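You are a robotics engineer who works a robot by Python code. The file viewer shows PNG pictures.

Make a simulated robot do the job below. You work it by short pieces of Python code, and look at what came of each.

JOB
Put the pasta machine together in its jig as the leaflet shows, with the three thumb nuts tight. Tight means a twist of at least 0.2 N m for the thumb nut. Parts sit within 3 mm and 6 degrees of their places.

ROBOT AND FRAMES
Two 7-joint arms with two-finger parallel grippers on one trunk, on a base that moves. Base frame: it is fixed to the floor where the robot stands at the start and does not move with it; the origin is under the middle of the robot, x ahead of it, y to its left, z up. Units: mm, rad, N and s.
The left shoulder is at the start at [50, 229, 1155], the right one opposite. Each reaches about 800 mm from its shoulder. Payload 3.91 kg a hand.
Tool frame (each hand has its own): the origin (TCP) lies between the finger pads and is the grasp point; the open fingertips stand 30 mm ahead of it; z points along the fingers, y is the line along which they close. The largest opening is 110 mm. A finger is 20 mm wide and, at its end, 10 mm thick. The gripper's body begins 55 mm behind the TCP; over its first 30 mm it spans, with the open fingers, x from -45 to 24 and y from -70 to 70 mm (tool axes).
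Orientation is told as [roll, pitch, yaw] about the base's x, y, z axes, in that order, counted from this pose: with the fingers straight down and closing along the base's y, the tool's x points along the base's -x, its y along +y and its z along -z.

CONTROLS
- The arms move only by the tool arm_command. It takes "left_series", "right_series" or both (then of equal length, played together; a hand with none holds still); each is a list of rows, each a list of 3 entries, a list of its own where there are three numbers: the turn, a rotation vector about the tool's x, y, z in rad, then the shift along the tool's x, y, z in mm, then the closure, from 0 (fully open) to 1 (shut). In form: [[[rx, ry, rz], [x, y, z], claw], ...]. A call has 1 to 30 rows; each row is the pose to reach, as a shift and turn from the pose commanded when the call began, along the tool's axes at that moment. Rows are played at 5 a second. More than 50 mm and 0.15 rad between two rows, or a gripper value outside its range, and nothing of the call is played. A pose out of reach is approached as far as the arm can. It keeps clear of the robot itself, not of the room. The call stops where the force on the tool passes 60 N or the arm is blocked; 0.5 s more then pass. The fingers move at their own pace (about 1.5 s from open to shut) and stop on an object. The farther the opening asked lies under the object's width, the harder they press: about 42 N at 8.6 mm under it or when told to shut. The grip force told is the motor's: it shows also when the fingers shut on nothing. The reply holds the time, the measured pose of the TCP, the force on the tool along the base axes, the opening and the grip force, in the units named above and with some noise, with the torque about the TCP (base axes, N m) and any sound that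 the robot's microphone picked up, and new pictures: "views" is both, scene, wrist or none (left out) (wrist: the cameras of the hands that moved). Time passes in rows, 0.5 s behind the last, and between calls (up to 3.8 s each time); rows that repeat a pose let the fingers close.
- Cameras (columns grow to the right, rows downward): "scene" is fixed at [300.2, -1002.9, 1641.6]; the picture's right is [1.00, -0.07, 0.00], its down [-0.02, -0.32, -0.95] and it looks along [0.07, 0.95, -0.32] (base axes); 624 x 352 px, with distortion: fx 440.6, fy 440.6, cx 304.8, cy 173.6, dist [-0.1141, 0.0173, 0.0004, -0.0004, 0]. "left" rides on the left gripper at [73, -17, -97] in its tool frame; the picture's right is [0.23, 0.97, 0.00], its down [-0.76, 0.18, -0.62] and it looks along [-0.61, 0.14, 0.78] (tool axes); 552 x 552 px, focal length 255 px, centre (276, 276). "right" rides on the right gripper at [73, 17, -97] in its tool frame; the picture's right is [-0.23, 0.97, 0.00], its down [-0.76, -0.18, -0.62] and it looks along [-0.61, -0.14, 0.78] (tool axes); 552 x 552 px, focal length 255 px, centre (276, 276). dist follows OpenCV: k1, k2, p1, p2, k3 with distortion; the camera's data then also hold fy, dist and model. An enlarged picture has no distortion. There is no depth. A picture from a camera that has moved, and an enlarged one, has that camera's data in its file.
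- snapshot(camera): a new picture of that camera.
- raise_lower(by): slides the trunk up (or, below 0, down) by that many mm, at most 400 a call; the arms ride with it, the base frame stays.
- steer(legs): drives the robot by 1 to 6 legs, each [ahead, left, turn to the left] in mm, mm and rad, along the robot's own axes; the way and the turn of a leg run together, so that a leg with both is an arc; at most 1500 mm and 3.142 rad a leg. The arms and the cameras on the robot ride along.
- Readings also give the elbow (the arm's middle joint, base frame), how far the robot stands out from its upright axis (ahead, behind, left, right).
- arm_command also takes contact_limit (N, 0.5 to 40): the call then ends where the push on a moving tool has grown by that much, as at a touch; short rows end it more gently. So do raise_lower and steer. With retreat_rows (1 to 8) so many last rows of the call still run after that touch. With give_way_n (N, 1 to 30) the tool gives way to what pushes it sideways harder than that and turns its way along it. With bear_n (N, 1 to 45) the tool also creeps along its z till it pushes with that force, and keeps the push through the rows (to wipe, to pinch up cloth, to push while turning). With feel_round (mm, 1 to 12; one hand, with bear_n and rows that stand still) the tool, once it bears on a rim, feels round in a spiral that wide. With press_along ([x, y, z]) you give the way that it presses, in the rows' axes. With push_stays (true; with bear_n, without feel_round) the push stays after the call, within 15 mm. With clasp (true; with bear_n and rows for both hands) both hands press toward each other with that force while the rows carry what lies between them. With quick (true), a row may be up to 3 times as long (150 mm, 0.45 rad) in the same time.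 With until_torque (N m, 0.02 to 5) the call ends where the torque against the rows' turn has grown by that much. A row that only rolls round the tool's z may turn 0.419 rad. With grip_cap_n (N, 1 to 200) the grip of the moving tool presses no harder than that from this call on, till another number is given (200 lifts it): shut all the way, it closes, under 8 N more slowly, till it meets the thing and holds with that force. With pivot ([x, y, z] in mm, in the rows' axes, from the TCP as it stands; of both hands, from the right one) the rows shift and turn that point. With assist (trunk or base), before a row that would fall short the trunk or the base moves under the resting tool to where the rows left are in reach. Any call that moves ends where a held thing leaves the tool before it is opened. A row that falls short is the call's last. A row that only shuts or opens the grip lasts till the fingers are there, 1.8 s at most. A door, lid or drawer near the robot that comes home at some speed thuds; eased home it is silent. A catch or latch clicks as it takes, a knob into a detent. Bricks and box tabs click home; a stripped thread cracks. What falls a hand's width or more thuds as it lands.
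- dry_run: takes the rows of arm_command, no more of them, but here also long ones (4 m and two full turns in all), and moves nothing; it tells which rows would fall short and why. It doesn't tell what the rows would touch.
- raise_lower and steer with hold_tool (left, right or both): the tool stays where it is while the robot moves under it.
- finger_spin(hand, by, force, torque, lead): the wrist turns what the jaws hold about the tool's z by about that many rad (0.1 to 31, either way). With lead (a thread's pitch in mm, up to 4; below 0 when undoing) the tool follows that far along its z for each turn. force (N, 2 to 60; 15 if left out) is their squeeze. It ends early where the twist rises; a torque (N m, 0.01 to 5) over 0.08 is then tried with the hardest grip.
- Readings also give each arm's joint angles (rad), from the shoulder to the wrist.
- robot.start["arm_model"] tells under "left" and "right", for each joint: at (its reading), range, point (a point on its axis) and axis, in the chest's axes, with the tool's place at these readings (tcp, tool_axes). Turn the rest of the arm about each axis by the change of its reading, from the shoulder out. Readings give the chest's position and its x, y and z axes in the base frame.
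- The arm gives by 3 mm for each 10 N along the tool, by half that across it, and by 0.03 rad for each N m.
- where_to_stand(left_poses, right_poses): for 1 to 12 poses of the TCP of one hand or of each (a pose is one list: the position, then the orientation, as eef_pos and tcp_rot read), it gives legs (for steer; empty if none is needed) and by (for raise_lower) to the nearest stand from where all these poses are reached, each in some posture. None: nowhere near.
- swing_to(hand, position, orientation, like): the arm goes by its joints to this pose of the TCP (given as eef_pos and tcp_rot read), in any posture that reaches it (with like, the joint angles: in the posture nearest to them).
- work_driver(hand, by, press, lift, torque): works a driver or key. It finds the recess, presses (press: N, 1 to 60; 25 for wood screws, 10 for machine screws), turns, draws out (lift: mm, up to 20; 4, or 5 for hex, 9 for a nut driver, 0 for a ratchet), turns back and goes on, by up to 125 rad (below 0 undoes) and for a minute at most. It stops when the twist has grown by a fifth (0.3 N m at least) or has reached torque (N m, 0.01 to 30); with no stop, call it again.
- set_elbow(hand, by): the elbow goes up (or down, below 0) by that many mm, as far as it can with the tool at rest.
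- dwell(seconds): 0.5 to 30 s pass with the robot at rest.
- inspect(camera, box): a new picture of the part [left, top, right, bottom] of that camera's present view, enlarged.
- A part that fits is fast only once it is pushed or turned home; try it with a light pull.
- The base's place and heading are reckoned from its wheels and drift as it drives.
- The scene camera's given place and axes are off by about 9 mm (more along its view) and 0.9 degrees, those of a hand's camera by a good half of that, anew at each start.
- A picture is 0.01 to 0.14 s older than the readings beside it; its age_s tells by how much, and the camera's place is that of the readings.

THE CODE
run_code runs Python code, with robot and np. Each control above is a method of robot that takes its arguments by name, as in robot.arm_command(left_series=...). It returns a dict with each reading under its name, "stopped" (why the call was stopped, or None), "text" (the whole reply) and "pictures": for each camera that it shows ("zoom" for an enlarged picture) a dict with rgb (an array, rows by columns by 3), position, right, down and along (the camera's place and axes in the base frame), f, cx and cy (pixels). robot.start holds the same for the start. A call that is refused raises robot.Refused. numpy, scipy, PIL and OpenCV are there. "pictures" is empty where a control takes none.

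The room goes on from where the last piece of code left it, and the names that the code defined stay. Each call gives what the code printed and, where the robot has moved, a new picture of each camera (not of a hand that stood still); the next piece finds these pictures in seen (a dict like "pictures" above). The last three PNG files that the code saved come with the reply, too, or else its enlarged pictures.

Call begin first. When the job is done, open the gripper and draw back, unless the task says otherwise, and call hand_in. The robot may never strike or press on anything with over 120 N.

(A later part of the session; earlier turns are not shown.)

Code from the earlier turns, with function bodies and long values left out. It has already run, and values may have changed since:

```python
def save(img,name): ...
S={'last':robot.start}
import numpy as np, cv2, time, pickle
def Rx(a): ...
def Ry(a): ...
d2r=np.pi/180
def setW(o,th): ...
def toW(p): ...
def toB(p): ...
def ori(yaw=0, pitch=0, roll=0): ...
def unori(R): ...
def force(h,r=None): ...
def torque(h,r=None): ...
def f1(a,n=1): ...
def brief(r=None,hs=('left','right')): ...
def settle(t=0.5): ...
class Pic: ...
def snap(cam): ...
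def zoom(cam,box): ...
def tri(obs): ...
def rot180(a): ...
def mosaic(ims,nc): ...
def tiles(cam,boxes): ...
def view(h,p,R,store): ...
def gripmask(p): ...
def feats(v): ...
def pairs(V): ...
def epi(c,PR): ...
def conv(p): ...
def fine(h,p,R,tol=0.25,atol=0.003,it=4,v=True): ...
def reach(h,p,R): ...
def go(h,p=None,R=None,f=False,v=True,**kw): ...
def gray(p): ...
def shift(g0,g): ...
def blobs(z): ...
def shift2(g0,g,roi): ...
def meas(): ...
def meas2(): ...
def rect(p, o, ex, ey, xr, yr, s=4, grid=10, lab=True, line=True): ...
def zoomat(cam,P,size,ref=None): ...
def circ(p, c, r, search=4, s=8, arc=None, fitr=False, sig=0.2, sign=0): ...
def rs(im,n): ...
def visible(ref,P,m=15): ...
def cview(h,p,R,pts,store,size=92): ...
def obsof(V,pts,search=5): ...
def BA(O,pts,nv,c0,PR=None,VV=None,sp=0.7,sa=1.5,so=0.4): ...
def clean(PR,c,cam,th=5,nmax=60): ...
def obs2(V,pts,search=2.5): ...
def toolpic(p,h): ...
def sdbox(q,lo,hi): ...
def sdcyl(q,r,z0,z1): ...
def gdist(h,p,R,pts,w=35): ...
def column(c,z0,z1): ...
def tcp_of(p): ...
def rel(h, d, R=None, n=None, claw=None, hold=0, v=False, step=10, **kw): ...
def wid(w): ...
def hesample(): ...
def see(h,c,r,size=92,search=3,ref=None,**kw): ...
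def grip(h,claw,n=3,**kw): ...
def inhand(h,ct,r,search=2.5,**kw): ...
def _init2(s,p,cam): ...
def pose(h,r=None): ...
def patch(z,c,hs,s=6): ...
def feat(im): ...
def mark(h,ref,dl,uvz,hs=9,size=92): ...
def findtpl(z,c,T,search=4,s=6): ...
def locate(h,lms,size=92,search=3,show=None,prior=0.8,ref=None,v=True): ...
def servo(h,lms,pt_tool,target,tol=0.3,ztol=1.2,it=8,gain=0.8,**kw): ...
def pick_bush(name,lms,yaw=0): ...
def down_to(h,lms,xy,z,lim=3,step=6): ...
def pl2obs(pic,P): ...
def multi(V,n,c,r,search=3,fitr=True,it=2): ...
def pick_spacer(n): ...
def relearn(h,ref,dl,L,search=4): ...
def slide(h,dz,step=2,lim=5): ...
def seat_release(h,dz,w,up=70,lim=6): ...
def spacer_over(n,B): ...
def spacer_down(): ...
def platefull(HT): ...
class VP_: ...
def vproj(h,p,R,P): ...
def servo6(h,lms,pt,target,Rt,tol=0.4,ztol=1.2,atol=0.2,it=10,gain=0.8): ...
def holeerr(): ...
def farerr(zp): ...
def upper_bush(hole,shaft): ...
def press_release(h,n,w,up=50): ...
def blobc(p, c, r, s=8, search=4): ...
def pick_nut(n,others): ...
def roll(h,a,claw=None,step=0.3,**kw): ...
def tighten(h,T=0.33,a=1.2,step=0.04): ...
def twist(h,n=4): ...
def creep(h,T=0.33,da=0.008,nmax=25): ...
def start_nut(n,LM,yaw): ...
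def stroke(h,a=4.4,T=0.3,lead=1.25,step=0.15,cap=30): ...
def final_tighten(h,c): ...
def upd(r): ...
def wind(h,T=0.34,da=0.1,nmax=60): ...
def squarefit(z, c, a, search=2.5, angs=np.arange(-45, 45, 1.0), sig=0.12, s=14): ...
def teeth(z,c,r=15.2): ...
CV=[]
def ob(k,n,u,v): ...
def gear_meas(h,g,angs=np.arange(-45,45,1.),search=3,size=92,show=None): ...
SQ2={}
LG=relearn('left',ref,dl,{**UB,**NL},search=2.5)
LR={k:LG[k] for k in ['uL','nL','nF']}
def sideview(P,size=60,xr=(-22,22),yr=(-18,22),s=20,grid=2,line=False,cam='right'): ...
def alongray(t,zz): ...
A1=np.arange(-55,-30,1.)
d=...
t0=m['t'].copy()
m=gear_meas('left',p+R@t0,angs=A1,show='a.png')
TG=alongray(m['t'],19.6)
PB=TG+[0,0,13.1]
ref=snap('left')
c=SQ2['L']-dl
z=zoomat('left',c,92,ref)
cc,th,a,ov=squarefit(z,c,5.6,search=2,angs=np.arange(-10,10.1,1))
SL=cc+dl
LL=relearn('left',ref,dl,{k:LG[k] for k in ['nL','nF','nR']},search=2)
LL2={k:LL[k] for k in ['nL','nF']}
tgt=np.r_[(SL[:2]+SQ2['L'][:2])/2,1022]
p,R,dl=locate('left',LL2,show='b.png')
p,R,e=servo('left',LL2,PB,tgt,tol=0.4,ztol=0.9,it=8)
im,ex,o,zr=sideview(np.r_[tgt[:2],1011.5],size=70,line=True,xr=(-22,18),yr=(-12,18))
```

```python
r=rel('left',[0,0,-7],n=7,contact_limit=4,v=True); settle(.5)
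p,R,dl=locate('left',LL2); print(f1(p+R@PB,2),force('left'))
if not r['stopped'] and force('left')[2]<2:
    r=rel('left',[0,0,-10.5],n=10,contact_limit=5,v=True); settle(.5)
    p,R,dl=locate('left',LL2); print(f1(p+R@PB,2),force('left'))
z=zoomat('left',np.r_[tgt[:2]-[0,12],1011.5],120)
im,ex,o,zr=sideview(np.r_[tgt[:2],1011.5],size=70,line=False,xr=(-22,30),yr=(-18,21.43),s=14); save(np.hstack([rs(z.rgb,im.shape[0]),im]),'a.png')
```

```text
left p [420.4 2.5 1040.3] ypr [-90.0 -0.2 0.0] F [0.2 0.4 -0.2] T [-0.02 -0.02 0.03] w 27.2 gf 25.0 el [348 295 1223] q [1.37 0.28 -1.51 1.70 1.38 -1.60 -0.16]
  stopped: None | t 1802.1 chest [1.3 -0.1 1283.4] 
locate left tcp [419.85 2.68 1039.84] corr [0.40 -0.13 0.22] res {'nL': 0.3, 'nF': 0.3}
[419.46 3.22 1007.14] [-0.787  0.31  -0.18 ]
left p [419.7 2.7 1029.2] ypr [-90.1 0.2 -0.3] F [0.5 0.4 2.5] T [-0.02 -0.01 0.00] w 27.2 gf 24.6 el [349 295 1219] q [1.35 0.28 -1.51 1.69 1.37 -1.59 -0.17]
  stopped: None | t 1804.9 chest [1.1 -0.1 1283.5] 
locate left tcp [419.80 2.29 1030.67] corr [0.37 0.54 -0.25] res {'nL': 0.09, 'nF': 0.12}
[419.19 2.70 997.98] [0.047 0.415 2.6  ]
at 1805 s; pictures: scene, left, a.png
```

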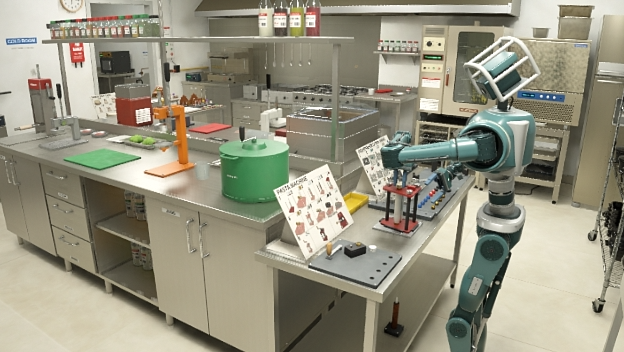

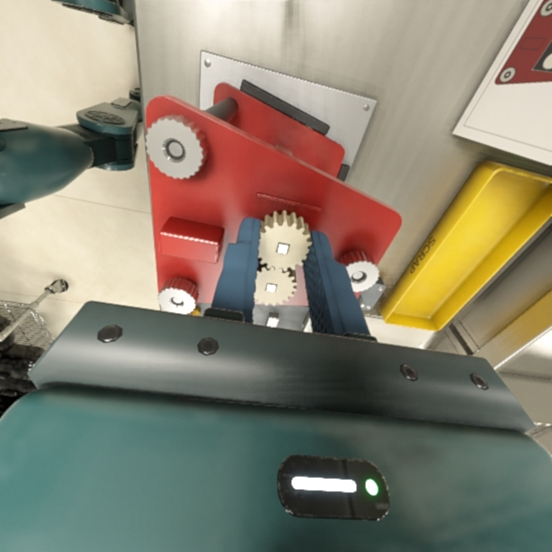

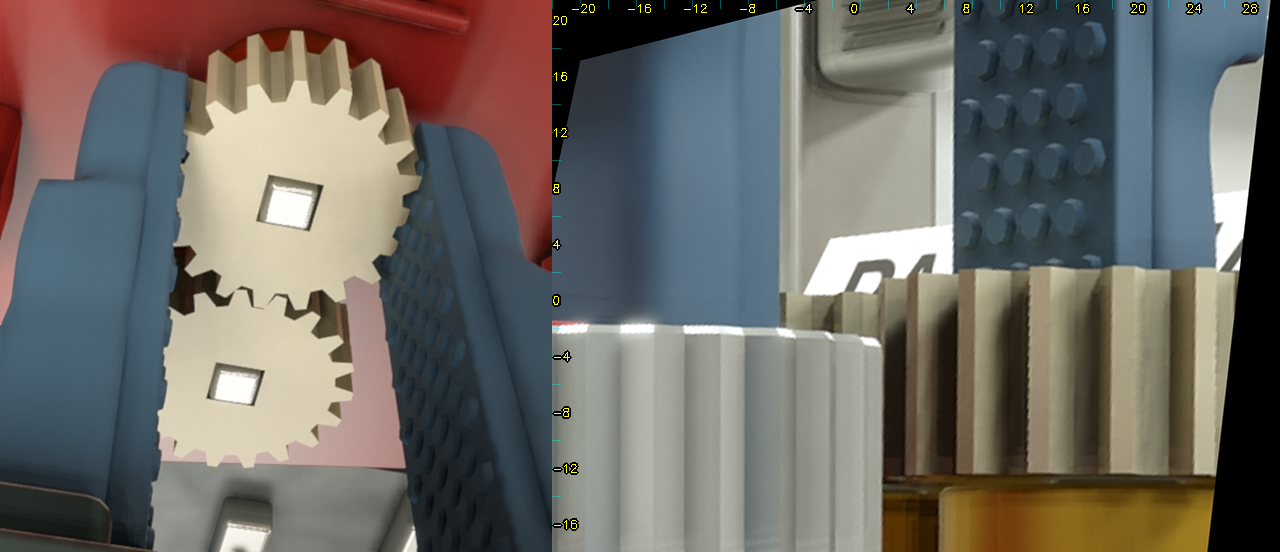

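```python
press_release('left',10,39,up=60)
go('left',[420,-45,1095],ori(-90),claw=0.0); settle(1.0)
ref=snap('left'); LN={k:LL[k] for k in ['nL','nF','nR']}
p,R,dl=locate('left',LN,ref=ref)
GC={}
for n in 'LR':
    m=gear_meas('left',np.r_[SQ2[n][:2],1011.3]-dl); GC[n]=m['c']+dl; print(n,f1(GC[n],2))
z=zoomat('left',np.array([419,-11.5,995])-dl,200,ref)
save(np.hstack([z.rgb,rect(z,np.array([419.2,-11.6,988.8])-dl,[0,-1,0],[1,0,0],(-46,46),(-46,46),s=6,grid=5)]),'a.png')
```

```text
left p [420.0 2.6 1029.0] ypr [-90.1 0.2 -0.1] F [-0.2 0.7 8.9] T [0.01 0.01 0.00] w 27.2 gf 24.4 el [349 295 1219] q [1.35 0.28 -1.51 1.69 1.37 -1.59 -0.17]
  stopped: None | t 1806.8 chest [1.3 1.2 1282.7] 
left p [420.7 2.8 1031.6] ypr [-90.2 0.2 -0.3] F [-0.1 -0.1 0.2] T [0.03 -0.02 0.00] w 39.2 gf 0.0 el [350 297 1219] q [1.35 0.28 -1.51 1.68 1.37 -1.59 -0.17]
  stopped: None | t 1809.0 chest [2.7 -0.3 1281.8] 
left p [420.3 3.2 1084.7] ypr [-90.2 0.2 -0.3] F [-0.7 -0.2 0.6] T [-0.01 0.01 0.02] w 39.2 gf 0.1 el [354 295 1244] q [1.43 0.28 -1.44 1.71 1.46 -1.68 -0.15]
  stopped: None | t 1811.9 chest [2.7 -0.3 1281.8] 
left p [417.1 -45.9 1097.3] ypr [-90.1 -0.2 0.1] F [0.3 0.1 0.4] T [0.02 0.01 -0.02] w 109.8 gf 0.0 el [361 247 1250] q [1.46 0.12 -1.43 1.58 1.46 -1.70 -0.12]
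  stopped: None | t 1813.1 chest [2.6 -0.5 1281.8] 
locate left tcp [418.03 -45.88 1097.16] corr [0.75 1.22 0.04] res {'nL': 0.03, 'nF': 0.14, 'nR': 0.12}
gear [418.83 2.43 1011.26] th -0.25 a 6.7 N 19 ph 4.84 d [1.55 49.53 -85.86] tool [49.40 1.27 85.94] ypr [-90.13 -0.09 0.11]
L [419.58 3.65 1011.30]
gear [418.19 -27.82 1011.26] th 0.0 a 6.6 N 19 ph 4.96 d [0.91 19.28 -85.86] tool [19.15 0.70 85.89] ypr [-90.13 -0.09 0.11]
R [418.94 -26.60 1011.30]
at 1814 s; pictures: scene, left, a.png
```

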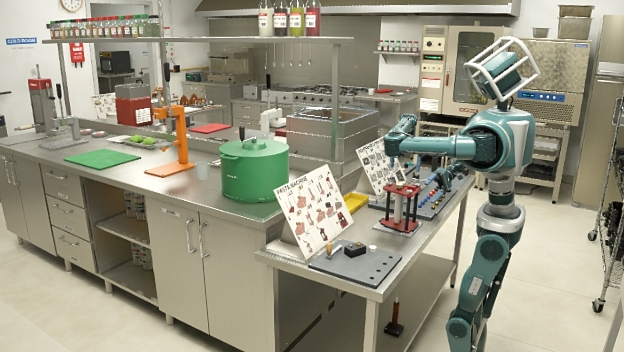

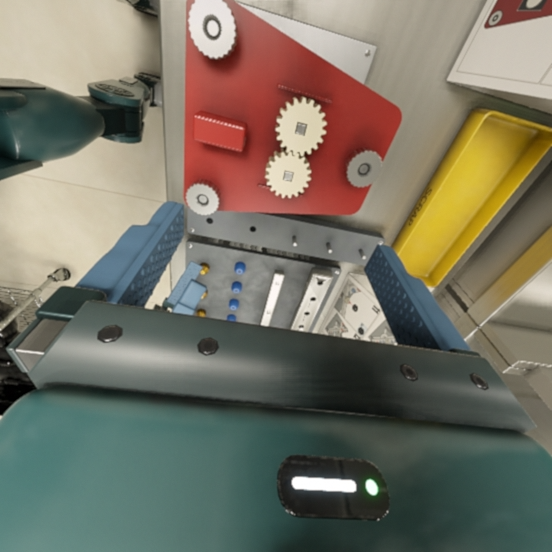

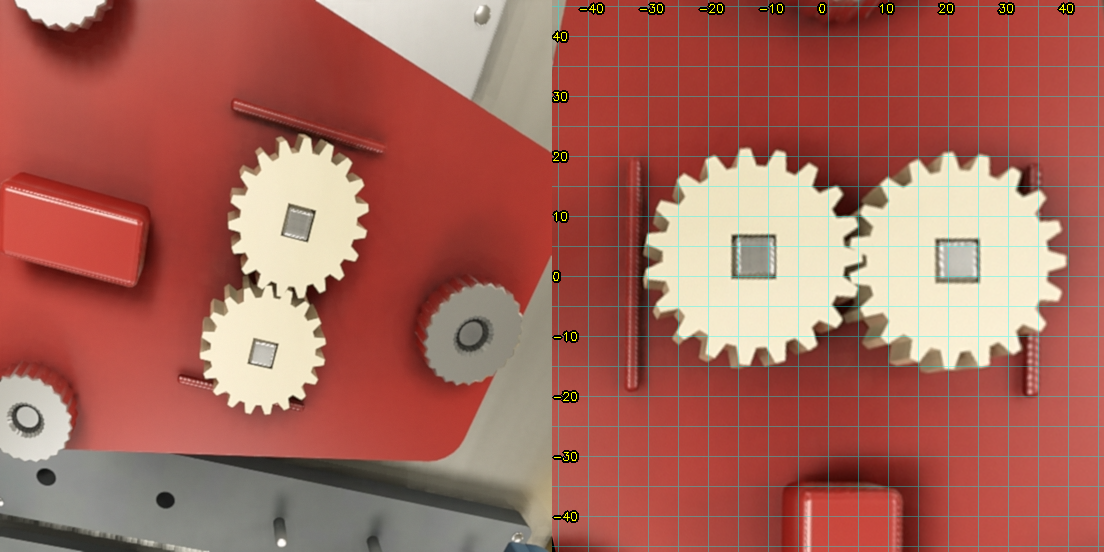

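```python
go('left',[420,100,1110],ori(-60),v=False)
go('left',[440,360,1060],ori(0,10),v=False)
CW=[]
pts={'cov':([457,356,850],0)}
cview('left',[520,365,985],ori(0,0),pts,CW,size=150)
cview('left',[440,365,985],ori(0,12),pts,CW,size=150)
ims=[rect(d['cov'],[457,356,851],[0,-1,0],[1,0,0],(-55,55),(-55,55),s=6,grid=10) for d in CW]
save(np.hstack(ims),'a.png')
ref=CW[-1]['ref']; save(ref.rgb,'b.png')
```

```text
[519.7 366.0 987.2] [0.1 -0.3 0.1] ['cov']
[438.4 367.4 982.9] [-0.1 12.1 0.2] ['cov']
at 1823 s; pictures: scene, left, a.png, b.png
```

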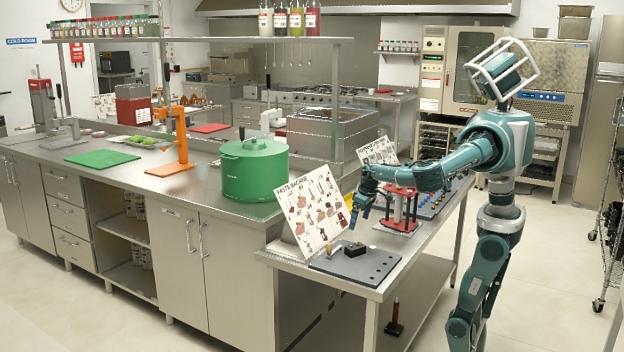

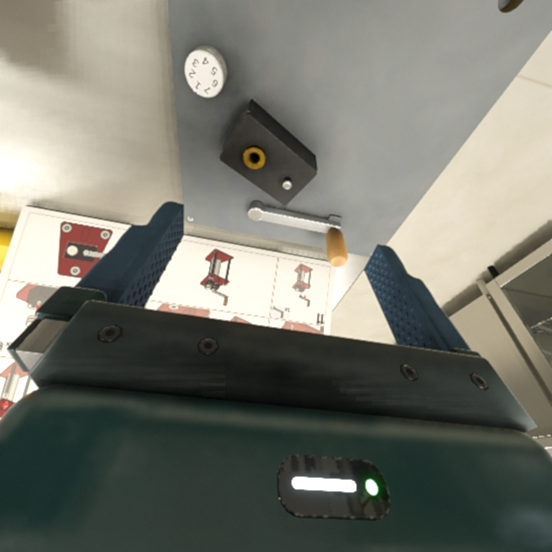

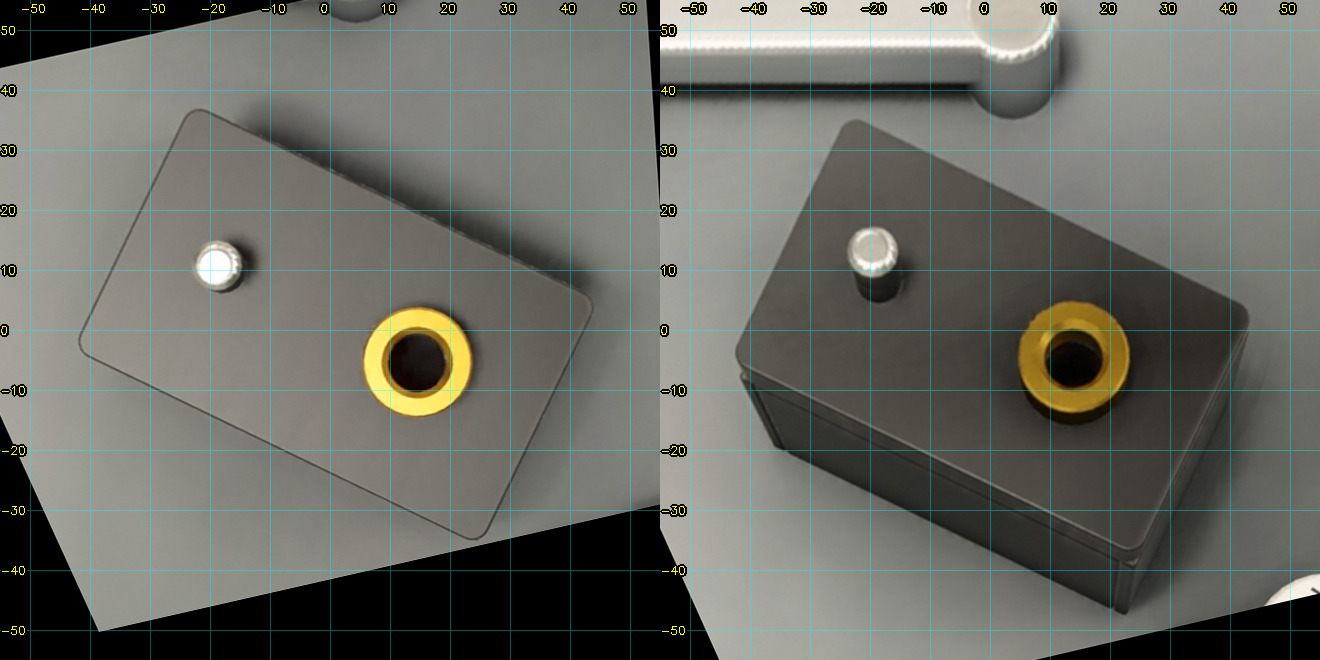

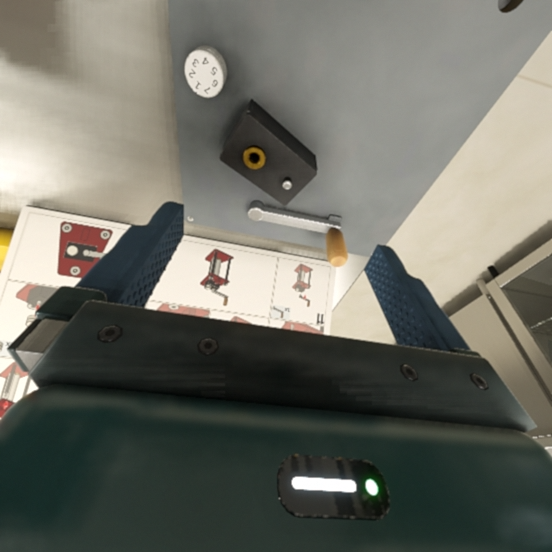

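```python
def rectfit(z,c,th,L,Wd,search=3,dth=3,fit=True,s=8,sig=0.18,sides=(0,1,2,3),frac=0.42):
    # level rectangle (long side L along angle th) near c
    c=np.array(c,float); h=np.hypot(L,Wd)/2+search+3
    im=rect(z,c,[1,0,0],[0,1,0],(-h,h),(-h,h),s=s,grid=0).astype(np.float32)
    g=cv2.GaussianBlur(np.log(im+20),(0,0),sig*s); gx=cv2.Sobel(g,cv2.CV_32F,1,0)/8*s; gy=-cv2.Sobel(g,cv2.CV_32F,0,1)/8*s
    def pts(t,L,Wd):
        P=[];N=[]
        for k in sides:
            n=np.array([np.cos(t+k*np.pi/2),np.sin(t+k*np.pi/2)]); a,b=(L,Wd) if k%2==0 else (Wd,L)
            tt=np.linspace(-frac,frac,int(b/2.5))*b
            P.append(n*a/2+tt[:,None]*[-n[1],n[0]]); N.append(np.tile(n,(len(tt),1)))
        return np.vstack(P),np.vstack(N)
    def run(xs,ys,ths,Ls,Ws):
        X,Y=[q.ravel() for q in np.meshgrid(xs,ys)]; best=(-1,)
        for t in ths:
         for L_ in Ls:
          for W_ in Ws:
            P,N=pts(t*d2r,L_,W_); U=((X[:,None]+P[:,0]+h)*s-.5).astype(np.float32);V=((h-Y[:,None]-P[:,1])*s-.5).astype(np.float32)
            G=cv2.remap(gx,U,V,1)*N[None,:,0,None]+cv2.remap(gy,U,V,1)*N[None,:,1,None]
            v=np.sqrt(np.linalg.norm(G,axis=2)+1e-4).mean(1); i=v.argmax()
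            if v[i]>best[0]: best=(v[i],X[i],Y[i],t,L_,W_)
        return best
    q=np.arange(-search,search+.01,.25); e=np.arange(-1.5,1.6,.5) if fit else np.zeros(1)
    v,x,y,t,L,Wd=run(q,q,th+np.arange(-dth,dth+.01,.5),L+e,Wd+e)
    q=np.arange(-.3,.31,.06); e=np.arange(-.3,.31,.1) if fit else np.zeros(1)
    v,x,y,t,L,Wd=run(x+q,y+q,t+np.arange(-.4,.41,.1),L+e,Wd+e)
    ov=np.ascontiguousarray(im.astype(np.uint8)); P,N=pts(t*d2r,L,Wd)
    for u,w in P: cv2.circle(ov,(int(round((x+u+h)*s-.5)),int(round((h-y-w)*s-.5))),1,(255,0,255),-1)
    return c+[x,y,0],t,L,Wd,np.ascontiguousarray(np.rot90(ov))
obs=[];ims=[]
for z in [CW[0]['cov'],CW[1]['cov'],CV[1]['cov'],CV[2]['cov'],CV[3]['cov']]:
    c,t,L,Wd,ov=rectfit(z,[458,355,847],64,76,46); print(f1(c,2),round(t,2),round(L,2),round(Wd,2)); ims.append(rs(ov,330)); obs.append((z,*z.proj(c)))
print(tri(obs))
save(np.hstack(ims),'a.png')
for nm,c,r in [('bush',[451.5,341.4,852.5],9.1),('pin',[467,374,857],2.7)]:
    obs=[]
    for z in [CW[0]['cov'],CW[1]['cov'],CV[1]['cov'],CV[2]['cov'],CV[3]['cov']]:
        cc,rr,v,ov=circ(z,c,r,search=2.5,fitr=True); obs.append((z,*z.proj(cc))); print(nm,f1(cc,2),round(rr,2))
    print(tri(obs))
z=zoom('left',[10,190,150,330]); save(np.rot90(z.rgb,2),'b.png')
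```

```text
[458.19 355.38 847.00] 64.3 76.5 45.7
[458.37 356.06 847.00] 64.2 76.1 46.2
[456.94 354.44 847.00] 64.3 76.8 46.1
[457.44 353.88 847.00] 64.3 76.5 46.7
[459.50 354.62 847.00] 64.3 76.1 46.3
(array([457.277, 355.104, 849.621]), array([0.795, 0.863, 0.982, 0.468, 0.196]))
bush [451.64 341.38 852.50] 8.85
bush [451.76 342.02 852.50] 9.25
bush [450.32 340.86 852.50] 9.1
bush [451.00 340.26 852.50] 9.1
bush [453.08 340.62 852.50] 9.2
(array([450.862, 341.39 , 854.866]), array([0.722, 0.712, 0.998, 0.368, 0.385]))
pin [467.22 373.62 857.00] 3.75
pin [466.34 374.50 857.00] 3.9
pin [465.50 373.30 857.00] 3.9
pin [466.98 373.90 857.00] 3.8
pin [467.10 373.30 857.00] 3.9
(array([466.623, 373.722, 856.922]), array([0.609, 0.824, 1.149, 0.39 , 0.585]))
at 1823 s; pictures: a.png, b.png
```

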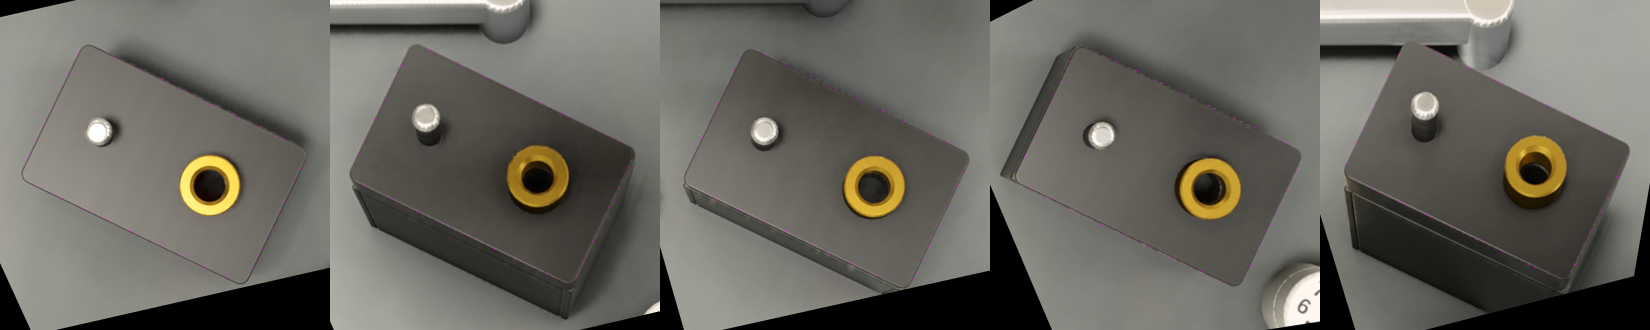

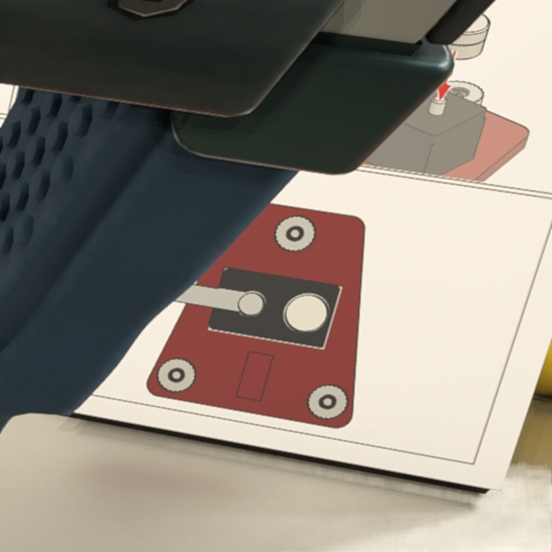

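```python
CC=np.array([457.3,355.1,849.0]); TC=64.3
ax=np.array([np.cos(TC*d2r),np.sin(TC*d2r),0]); nx=np.array([-ax[1],ax[0],0])
ims=[]
for z in [CW[1]['cov'],CV[3]['cov']]:
    c,t,L,Wd,ov=rectfit(z,CC,64.3,75.8,45.8); print(f1(c,2),t,L,Wd)
    ims.append(rect(z,c+nx*Wd/2,-ax,[0,0,1],(-45,45),(-42,8),s=8,grid=5,line=False))
save(np.vstack(ims),'a.png')
go('left',[457,355,985],ori(35),claw=wid(62),v=False)
go('left',[457.3,355.1,925],ori(TC),claw=wid(62)); settle(1)
ref=snap('left'); z=zoomat('left',CC,170,ref)
c,t,L,Wd,ov=rectfit(z,CC,TC,75.8,45.8); print(f1(c,2),t,L,Wd,f1(c-tcp_of(z)[0],2))
save(np.hstack([z.rgb,rs(ov,552)]),'b.png')
```

```text
[457.30 355.97 849.00] 64.2 75.39999999999999 45.8
[457.92 354.85 849.00] 64.3 75.3 45.8
left p [458.8 354.1 924.5] ypr [64.5 0.1 -0.1] F [-0.0 -0.4 0.5] T [0.02 0.01 0.01] w 62.0 gf 0.0 el [201 489 1202] q [1.04 1.06 -1.38 1.60 1.30 -1.30 1.68]
  stopped: None | t 1825.9 chest [2.0 0.4 1281.0] 
[457.74 356.04 849.00] 64.39999999999999 75.6 46.099999999999994 [0.76 1.37 -75.94]
at 1827 s; pictures: scene, left, a.png, b.png
```

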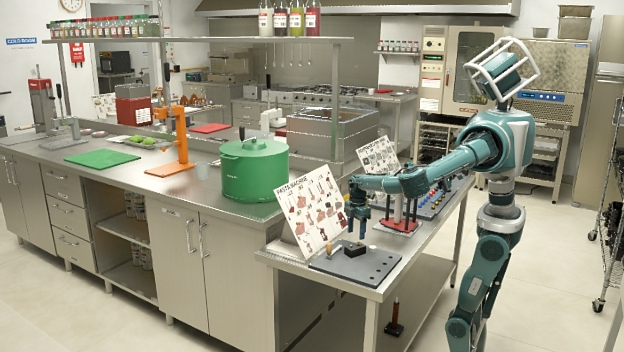

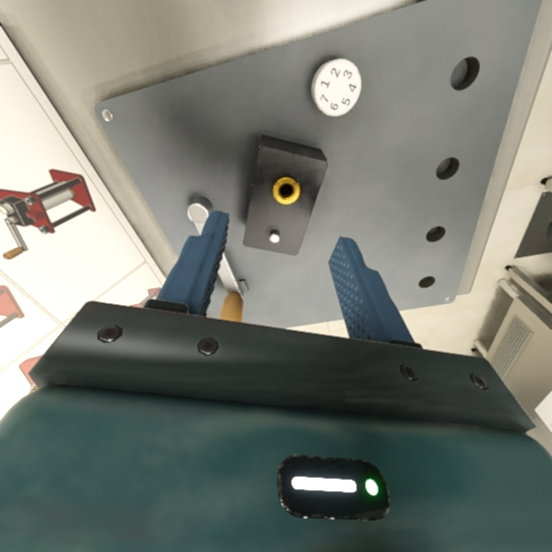

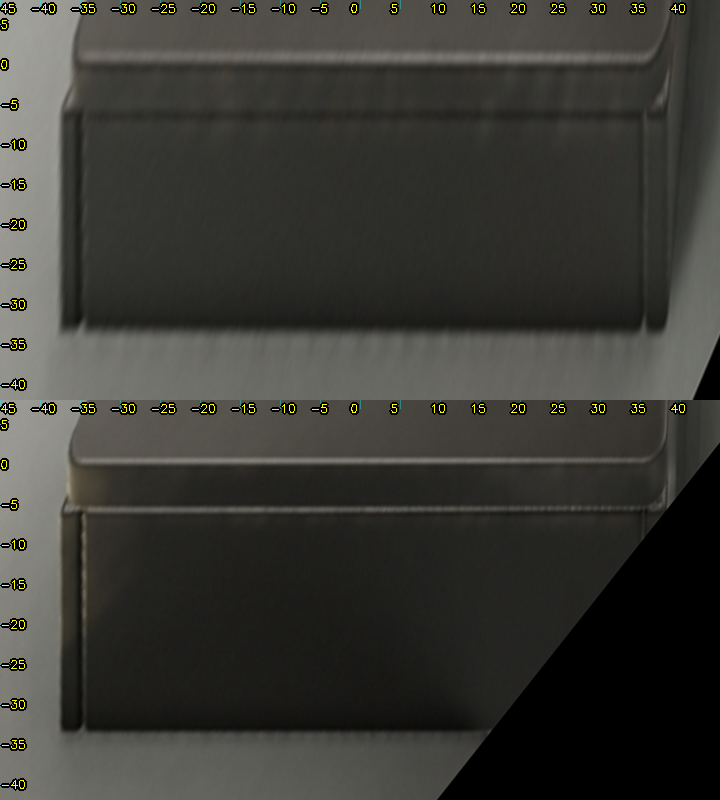

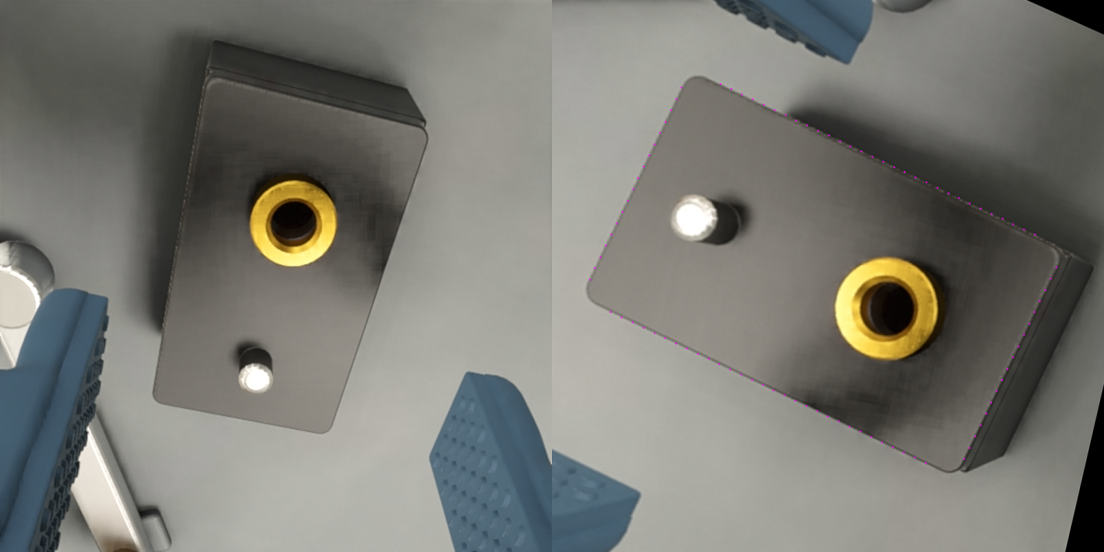

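```python
CC[2]=849.3
def cov_meas(c0,th,show=None,size=200,**kw):
    ref=snap('left'); z=zoomat('left',c0,size,ref); c,t,L,Wd,ov=rectfit(z,c0,th,75.6,45.9,**kw); p,R=tcp_of(z)
    print('cov',f1(c,2),'th',round(t,2),'L',round(L,2),'W',round(Wd,2),'tool',f1(R.T@(c-p),2),'ypr',f1(unori(R),2))
    if show: save(np.hstack([z.rgb,rs(ov,552)]),show)
    return dict(c=c,th=t,p=p,R=R,z=z,t=R.T@(c-p),ref=ref)
m=cov_meas(CC,TC); d=m['c']-m['p']
rel('left',[d[0],d[1],890-m['p'][2]],step=8); settle(.6)
m=cov_meas(m['c'],TC); d=m['c']-m['p']
rel('left',[d[0]*.8,d[1]*.8,869.3-m['p'][2]],step=4,contact_limit=4,v=True); settle(.6)
m=cov_meas(m['c'],TC,show='a.png')
```

```text
cov [457.74 355.92 849.30] th 64.4 L 75.5 W 46.1 tool [-1.26 0.06 75.65] ypr [64.16 0.15 -0.15]
cov [458.68 355.92 849.30] th 64.2 L 76.0 W 45.8 tool [0.12 -0.59 40.58] ypr [64.11 0.20 -0.23]
left p [458.5 356.1 868.0] ypr [64.2 0.1 -0.1] F [-0.1 0.8 -0.2] T [0.01 -0.00 0.02] w 62.0 gf 0.1 el [208 476 1175] q [0.95 0.99 -1.41 1.48 1.26 -1.19 1.64]
  stopped: None | t 1830.7 chest [1.9 0.4 1281.0] 
cov [457.75 354.54 849.30] th 64.2 L 75.6 W 45.6 tool [0.23 -0.05 19.20] ypr [64.06 0.18 -0.13]
at 1831 s; pictures: scene, left, a.png
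```

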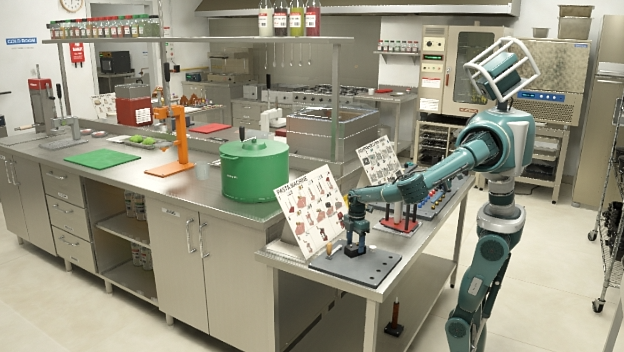

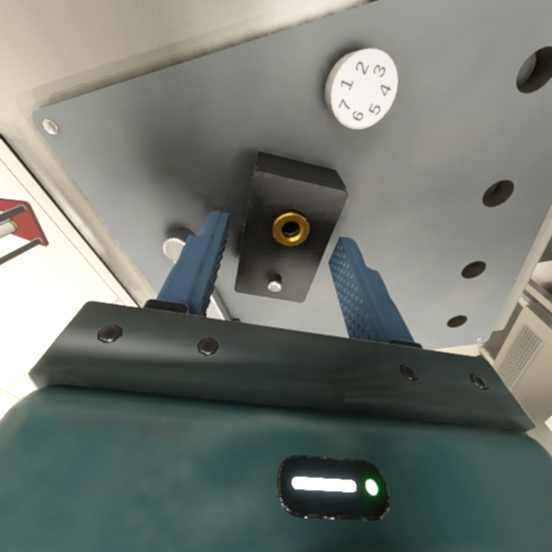

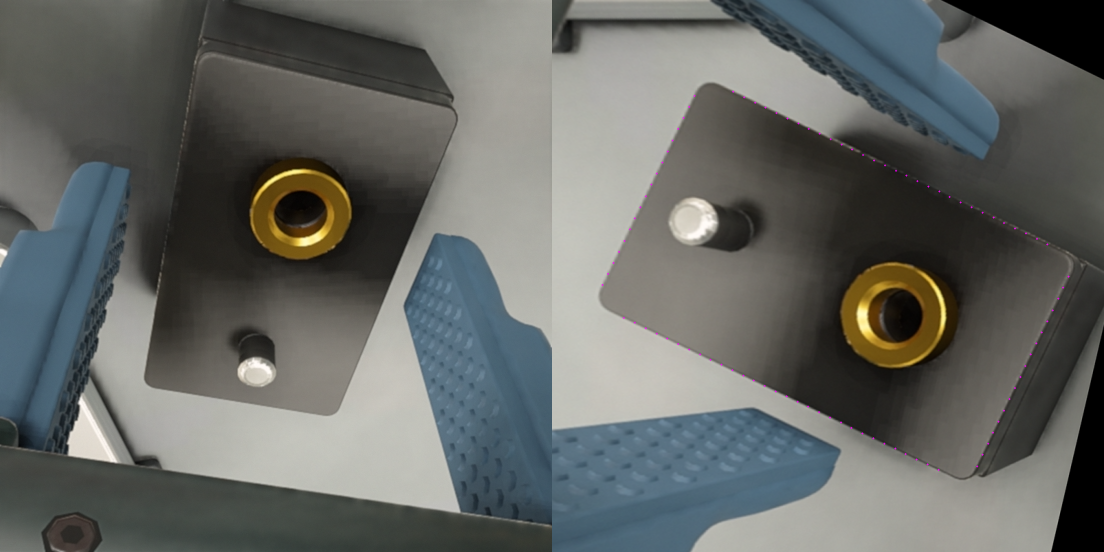

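```python
grip('left',1.0,n=8,grip_cap_n=30)
m=cov_meas(m['c'],TC); t0=m['t'].copy(); m_tray=m
r=rel('left',[0,0,20],step=4,contact_limit=6,v=True)
r=rel('left',[0,0,60],step=10,v=True); settle(.6)
p,R=tcp_of(snap('left'))
m=cov_meas(p+R@t0,TC,show='a.png')
```

```text
left p [458.1 356.4 868.0] ypr [64.2 0.1 -0.1] F [0.0 0.1 -0.0] T [0.03 -0.02 0.04] w 45.3 gf 28.4 el [208 475 1172] q [0.95 0.99 -1.41 1.48 1.26 -1.19 1.64]
  stopped: None | t 1833.6 chest [1.9 0.3 1281.0] 
cov [457.56 354.60 849.30] th 64.2 L 75.6 W 45.6 tool [0.54 -0.26 19.23] ypr [64.07 0.20 -0.09]
left p [457.5 356.8 888.9] ypr [64.2 0.1 -0.1] F [0.7 0.3 -0.8] T [-0.01 0.01 0.00] w 45.3 gf 27.6 el [204 485 1186] q [0.98 1.02 -1.39 1.53 1.27 -1.23 1.65]
  stopped: None | t 1835.0 chest [1.9 0.3 1281.0] 
left p [457.1 358.1 947.1] ypr [64.2 0.1 -0.1] F [-0.0 -1.1 -0.4] T [0.01 -0.00 0.01] w 45.3 gf 28.0 el [199 494 1208] q [1.07 1.09 -1.36 1.64 1.32 -1.35 1.68]
  stopped: None | t 1836.8 chest [0.6 1.1 1283.0] 
cov [456.85 355.75 928.56] th 64.4 L 75.4 W 45.6 tool [0.60 -0.28 19.23] ypr [64.18 0.11 -0.17]
at 1837 s; pictures: scene, left, a.png
```

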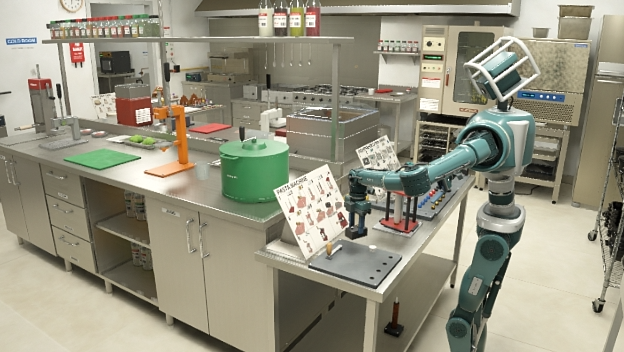

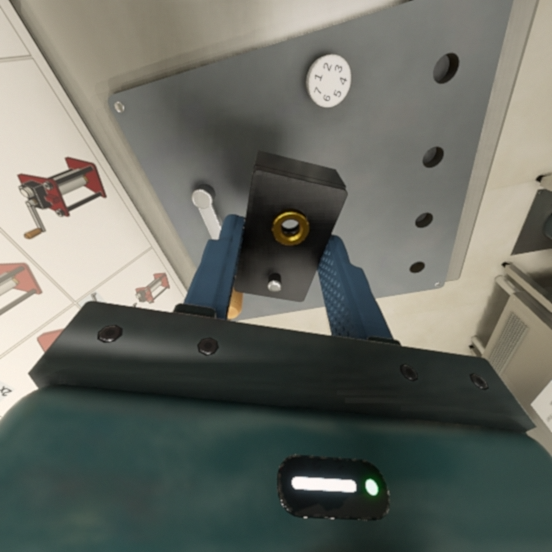

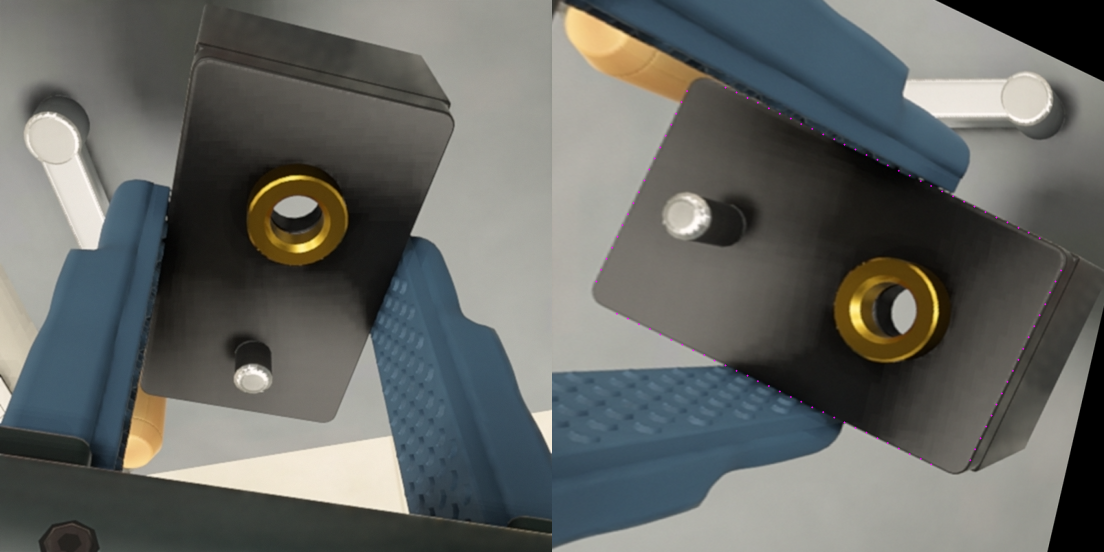

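```python
TCV=alongray(m['t'],19.5); PBC=TCV+[0,0,33.5]; THC=m['th']-unori(m['R'])[0]; print(PBC,THC)
go('left',[430,350,1110],ori(20),v=False)
go('left',[420,230,1125],ori(-40),v=False)
go('left',[420,80,1125],ori(-90),v=False)
go('left',[419,-75,1110],ori(-90)); settle(1.0)
ref=snap('left'); p,R,dl=locate('left',LN,ref=ref,show='b.png')
z=zoomat('left',np.array([419,-11.5,995])-dl,200,ref)
save(np.hstack([ref.rgb,rect(z,np.array([419.2,-11.6,989.3])-dl,[0,-1,0],[1,0,0],(-46,46),(-46,46),s=6,grid=5)]),'a.png')
zA,dlA=z,dl
```

```text
[ 0.429 -0.242 53.   ] 0.22210474998964003
left p [419.5 -72.8 1109.9] ypr [-89.9 -0.0 0.1] F [0.2 0.9 -1.1] T [-0.04 0.00 0.00] w 45.3 gf 27.9 el [364 217 1250] q [1.47 0.03 -1.39 1.50 1.45 -1.74 -0.12]
  stopped: None | t 1845.1 chest [2.1 0.8 1280.7] 
locate left tcp [418.29 -73.22 1109.71] corr [0.02 0.91 -0.31] res {'nF': 0.12, 'nR': 0.09}
at 1846 s; pictures: scene, left, b.png, a.png
```

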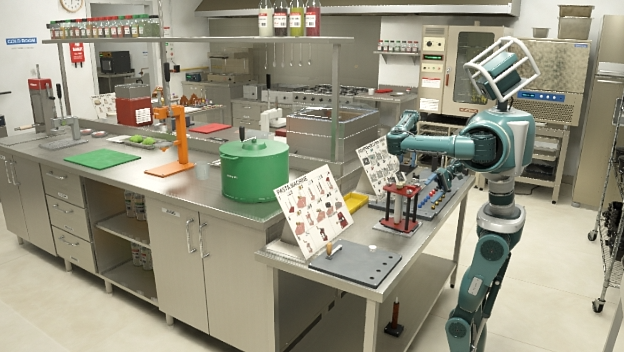

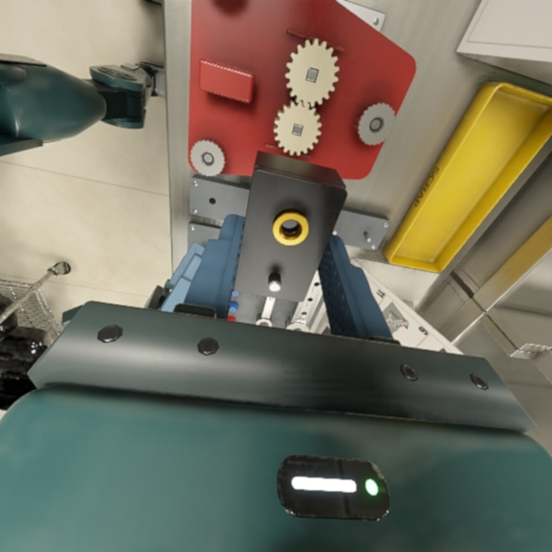

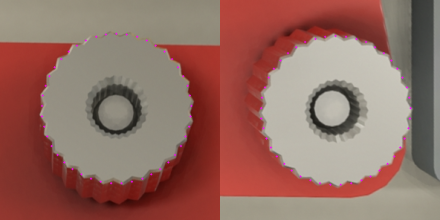

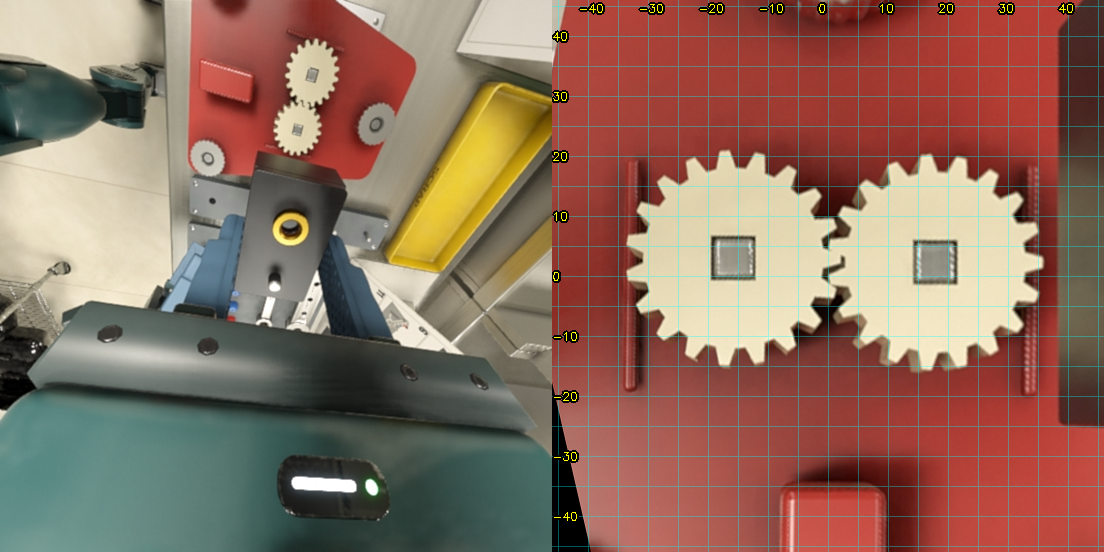

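```python
C0=np.array([419.2,-11.6,989.0])
ims=[]
for sy in (1,-1):
    row=[]
    for sx in (1,-1):
        P=C0+[sx*17,sy*33.5,0]
        z=zoomat('left',P-dl,60,ref)
        row.append(rect(z,C0-dl,[0,-1,0],[1,0,0],(-sy*33.5-6,-sy*33.5+6),(sx*17-5,sx*17+5),s=36,grid=1,line=False))
    ims.append(np.vstack(row))
save(np.hstack(ims),'a.png'); print(ref.ext()[0]+dl)
```

```text
[ 396.608    0.182 1208.985]
at 1846 s; pictures: a.png
```

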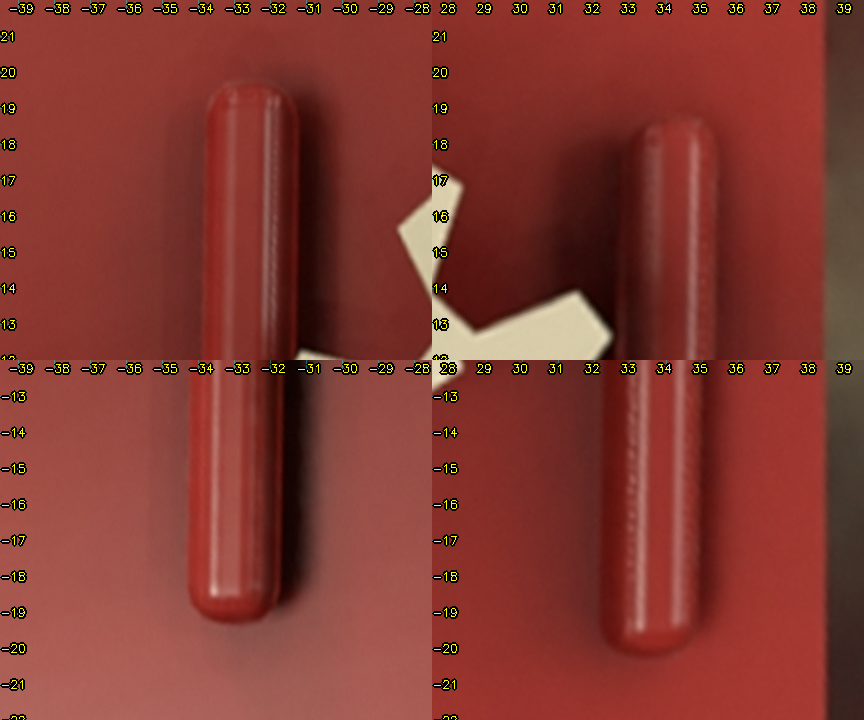

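```python
SEAT=np.array([418.95,-12.16,987.8]); RC=ori(-91.05)
p,R=pose('left')
go('left',SEAT+[0,0,60]-RC@PBC,RC); settle(1.0)
ref=snap('left'); p,R,dl=locate('left',LN,ref=ref,show='b.png')
ims=[]
for sx in (1,-1):
    P=C0+[sx*17,33.5,0]
    z=zoomat('left',P-dl,60,ref)
    ims.append(rect(z,C0-dl,[0,-1,0],[1,0,0],(-33.5-6,-33.5+6),(sx*17-4,sx*17+3.667),s=36,grid=1,line=False))
a=np.vstack(ims)
save(np.hstack([ref.rgb,cv2.resize(a,(a.shape[1],552))]),'a.png'); print(a.shape)
```

```text
left p [419.9 -11.7 1101.8] ypr [-91.3 0.4 -0.2] F [-0.4 0.2 0.0] T [0.03 -0.02 -0.01] w 45.3 gf 27.8 el [355 279 1244] q [1.43 0.23 -1.38 1.68 1.45 -1.74 -0.16]
  stopped: None | t 1847.0 chest [2.0 0.4 1280.7] 
locate left tcp [418.96 -11.98 1101.68] corr [-0.03 0.09 -0.24] res {'nL': 0.05, 'nF': 0.17, 'nR': 0.18}
(552, 432, 3)
at 1848 s; pictures: scene, left, b.png, a.png
```

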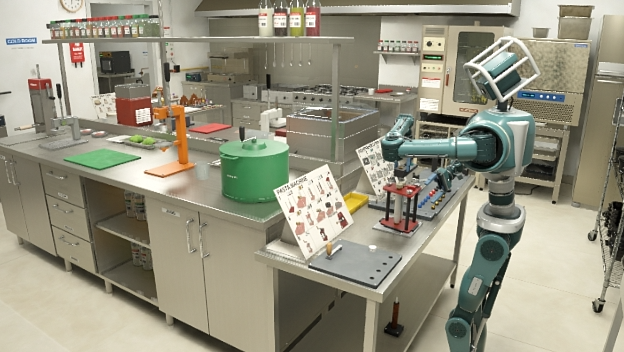

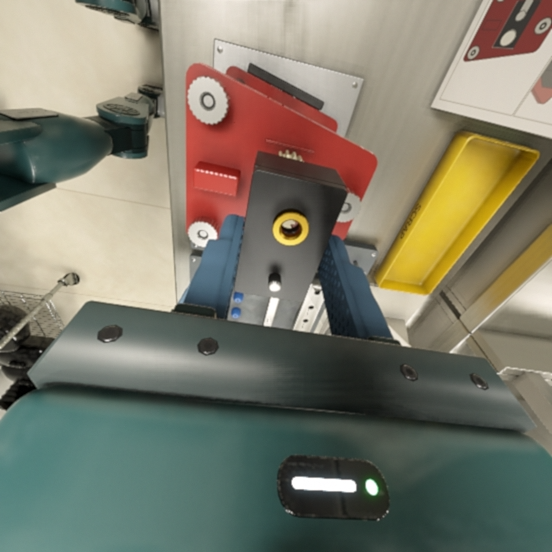

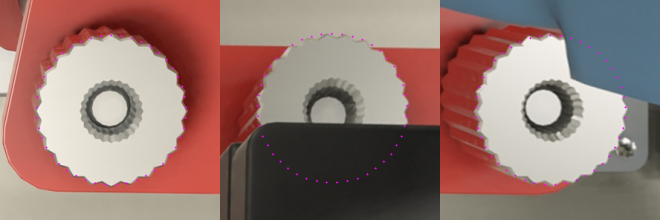

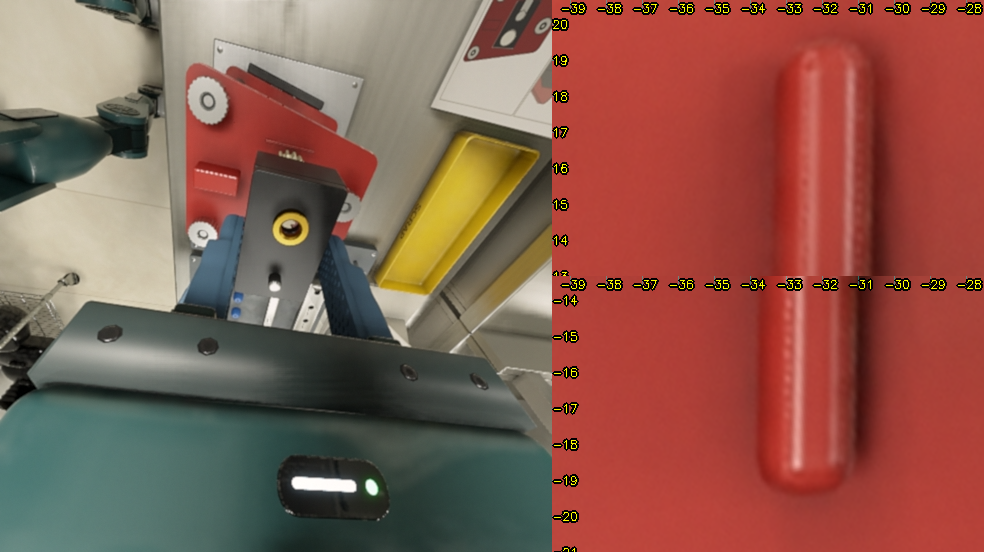

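```python
SEAT=np.array([418.9,-12.05,987.8])
TM=mark('left',ref,dl,[(374,156,987.8),(197,163,1008)],hs=8)
LC={'nL':LN['nL'],**TM}
tgt=SEAT+[0,0,28]
p,R,dl=locate('left',LC)
rel('left',tgt-(p+R@PBC),step=6,contact_limit=3); settle(.6)
p,R,e,ea=servo6('left',LC,PBC,tgt,RC,tol=0.6,ztol=1.5,atol=0.25,it=5)
save(np.hstack(S['ims']),'b.png')
im,ex,o,zr=sideview(SEAT+[0,0,20],size=130,line=False,xr=(-55,55),yr=(-26,44),s=8,grid=5); save(im,'a.png'); print(ex,o)
```

```text
locate left tcp [418.94 -11.96 1101.68] corr [-0.05 0.11 -0.24] res {'nL': 0.04, 't0': 0.02, 't1': 0.03}
  err [0.99 1.40 -1.29] ang [0.35 -0.26 0.20] corr [-0.15 0.25 0.12]
  err [0.62 -0.70 1.11] ang [-0.31 -0.08 0.17] corr [-0.30 -0.16 0.40]
  err [-0.52 0.21 0.56] ang [0.01 0.23 -0.29] corr [-0.66 0.86 0.36]
  err [-0.54 0.30 0.61] ang [0.01 0.23 -0.29] corr [-0.62 0.77 0.41]
  err [1.12 0.03 0.82] ang [0.41 -0.28 0.23] corr [0.31 -0.52 -0.78]
  err [-0.54 0.20 0.99] ang [-0.10 -0.02 0.12] corr [-0.29 -0.00 0.14]
[ 0.802 -0.597  0.   ] [ 231.995 -263.172  988.286]
at 1858 s; pictures: scene, left, marks.png, b.png, a.png
```

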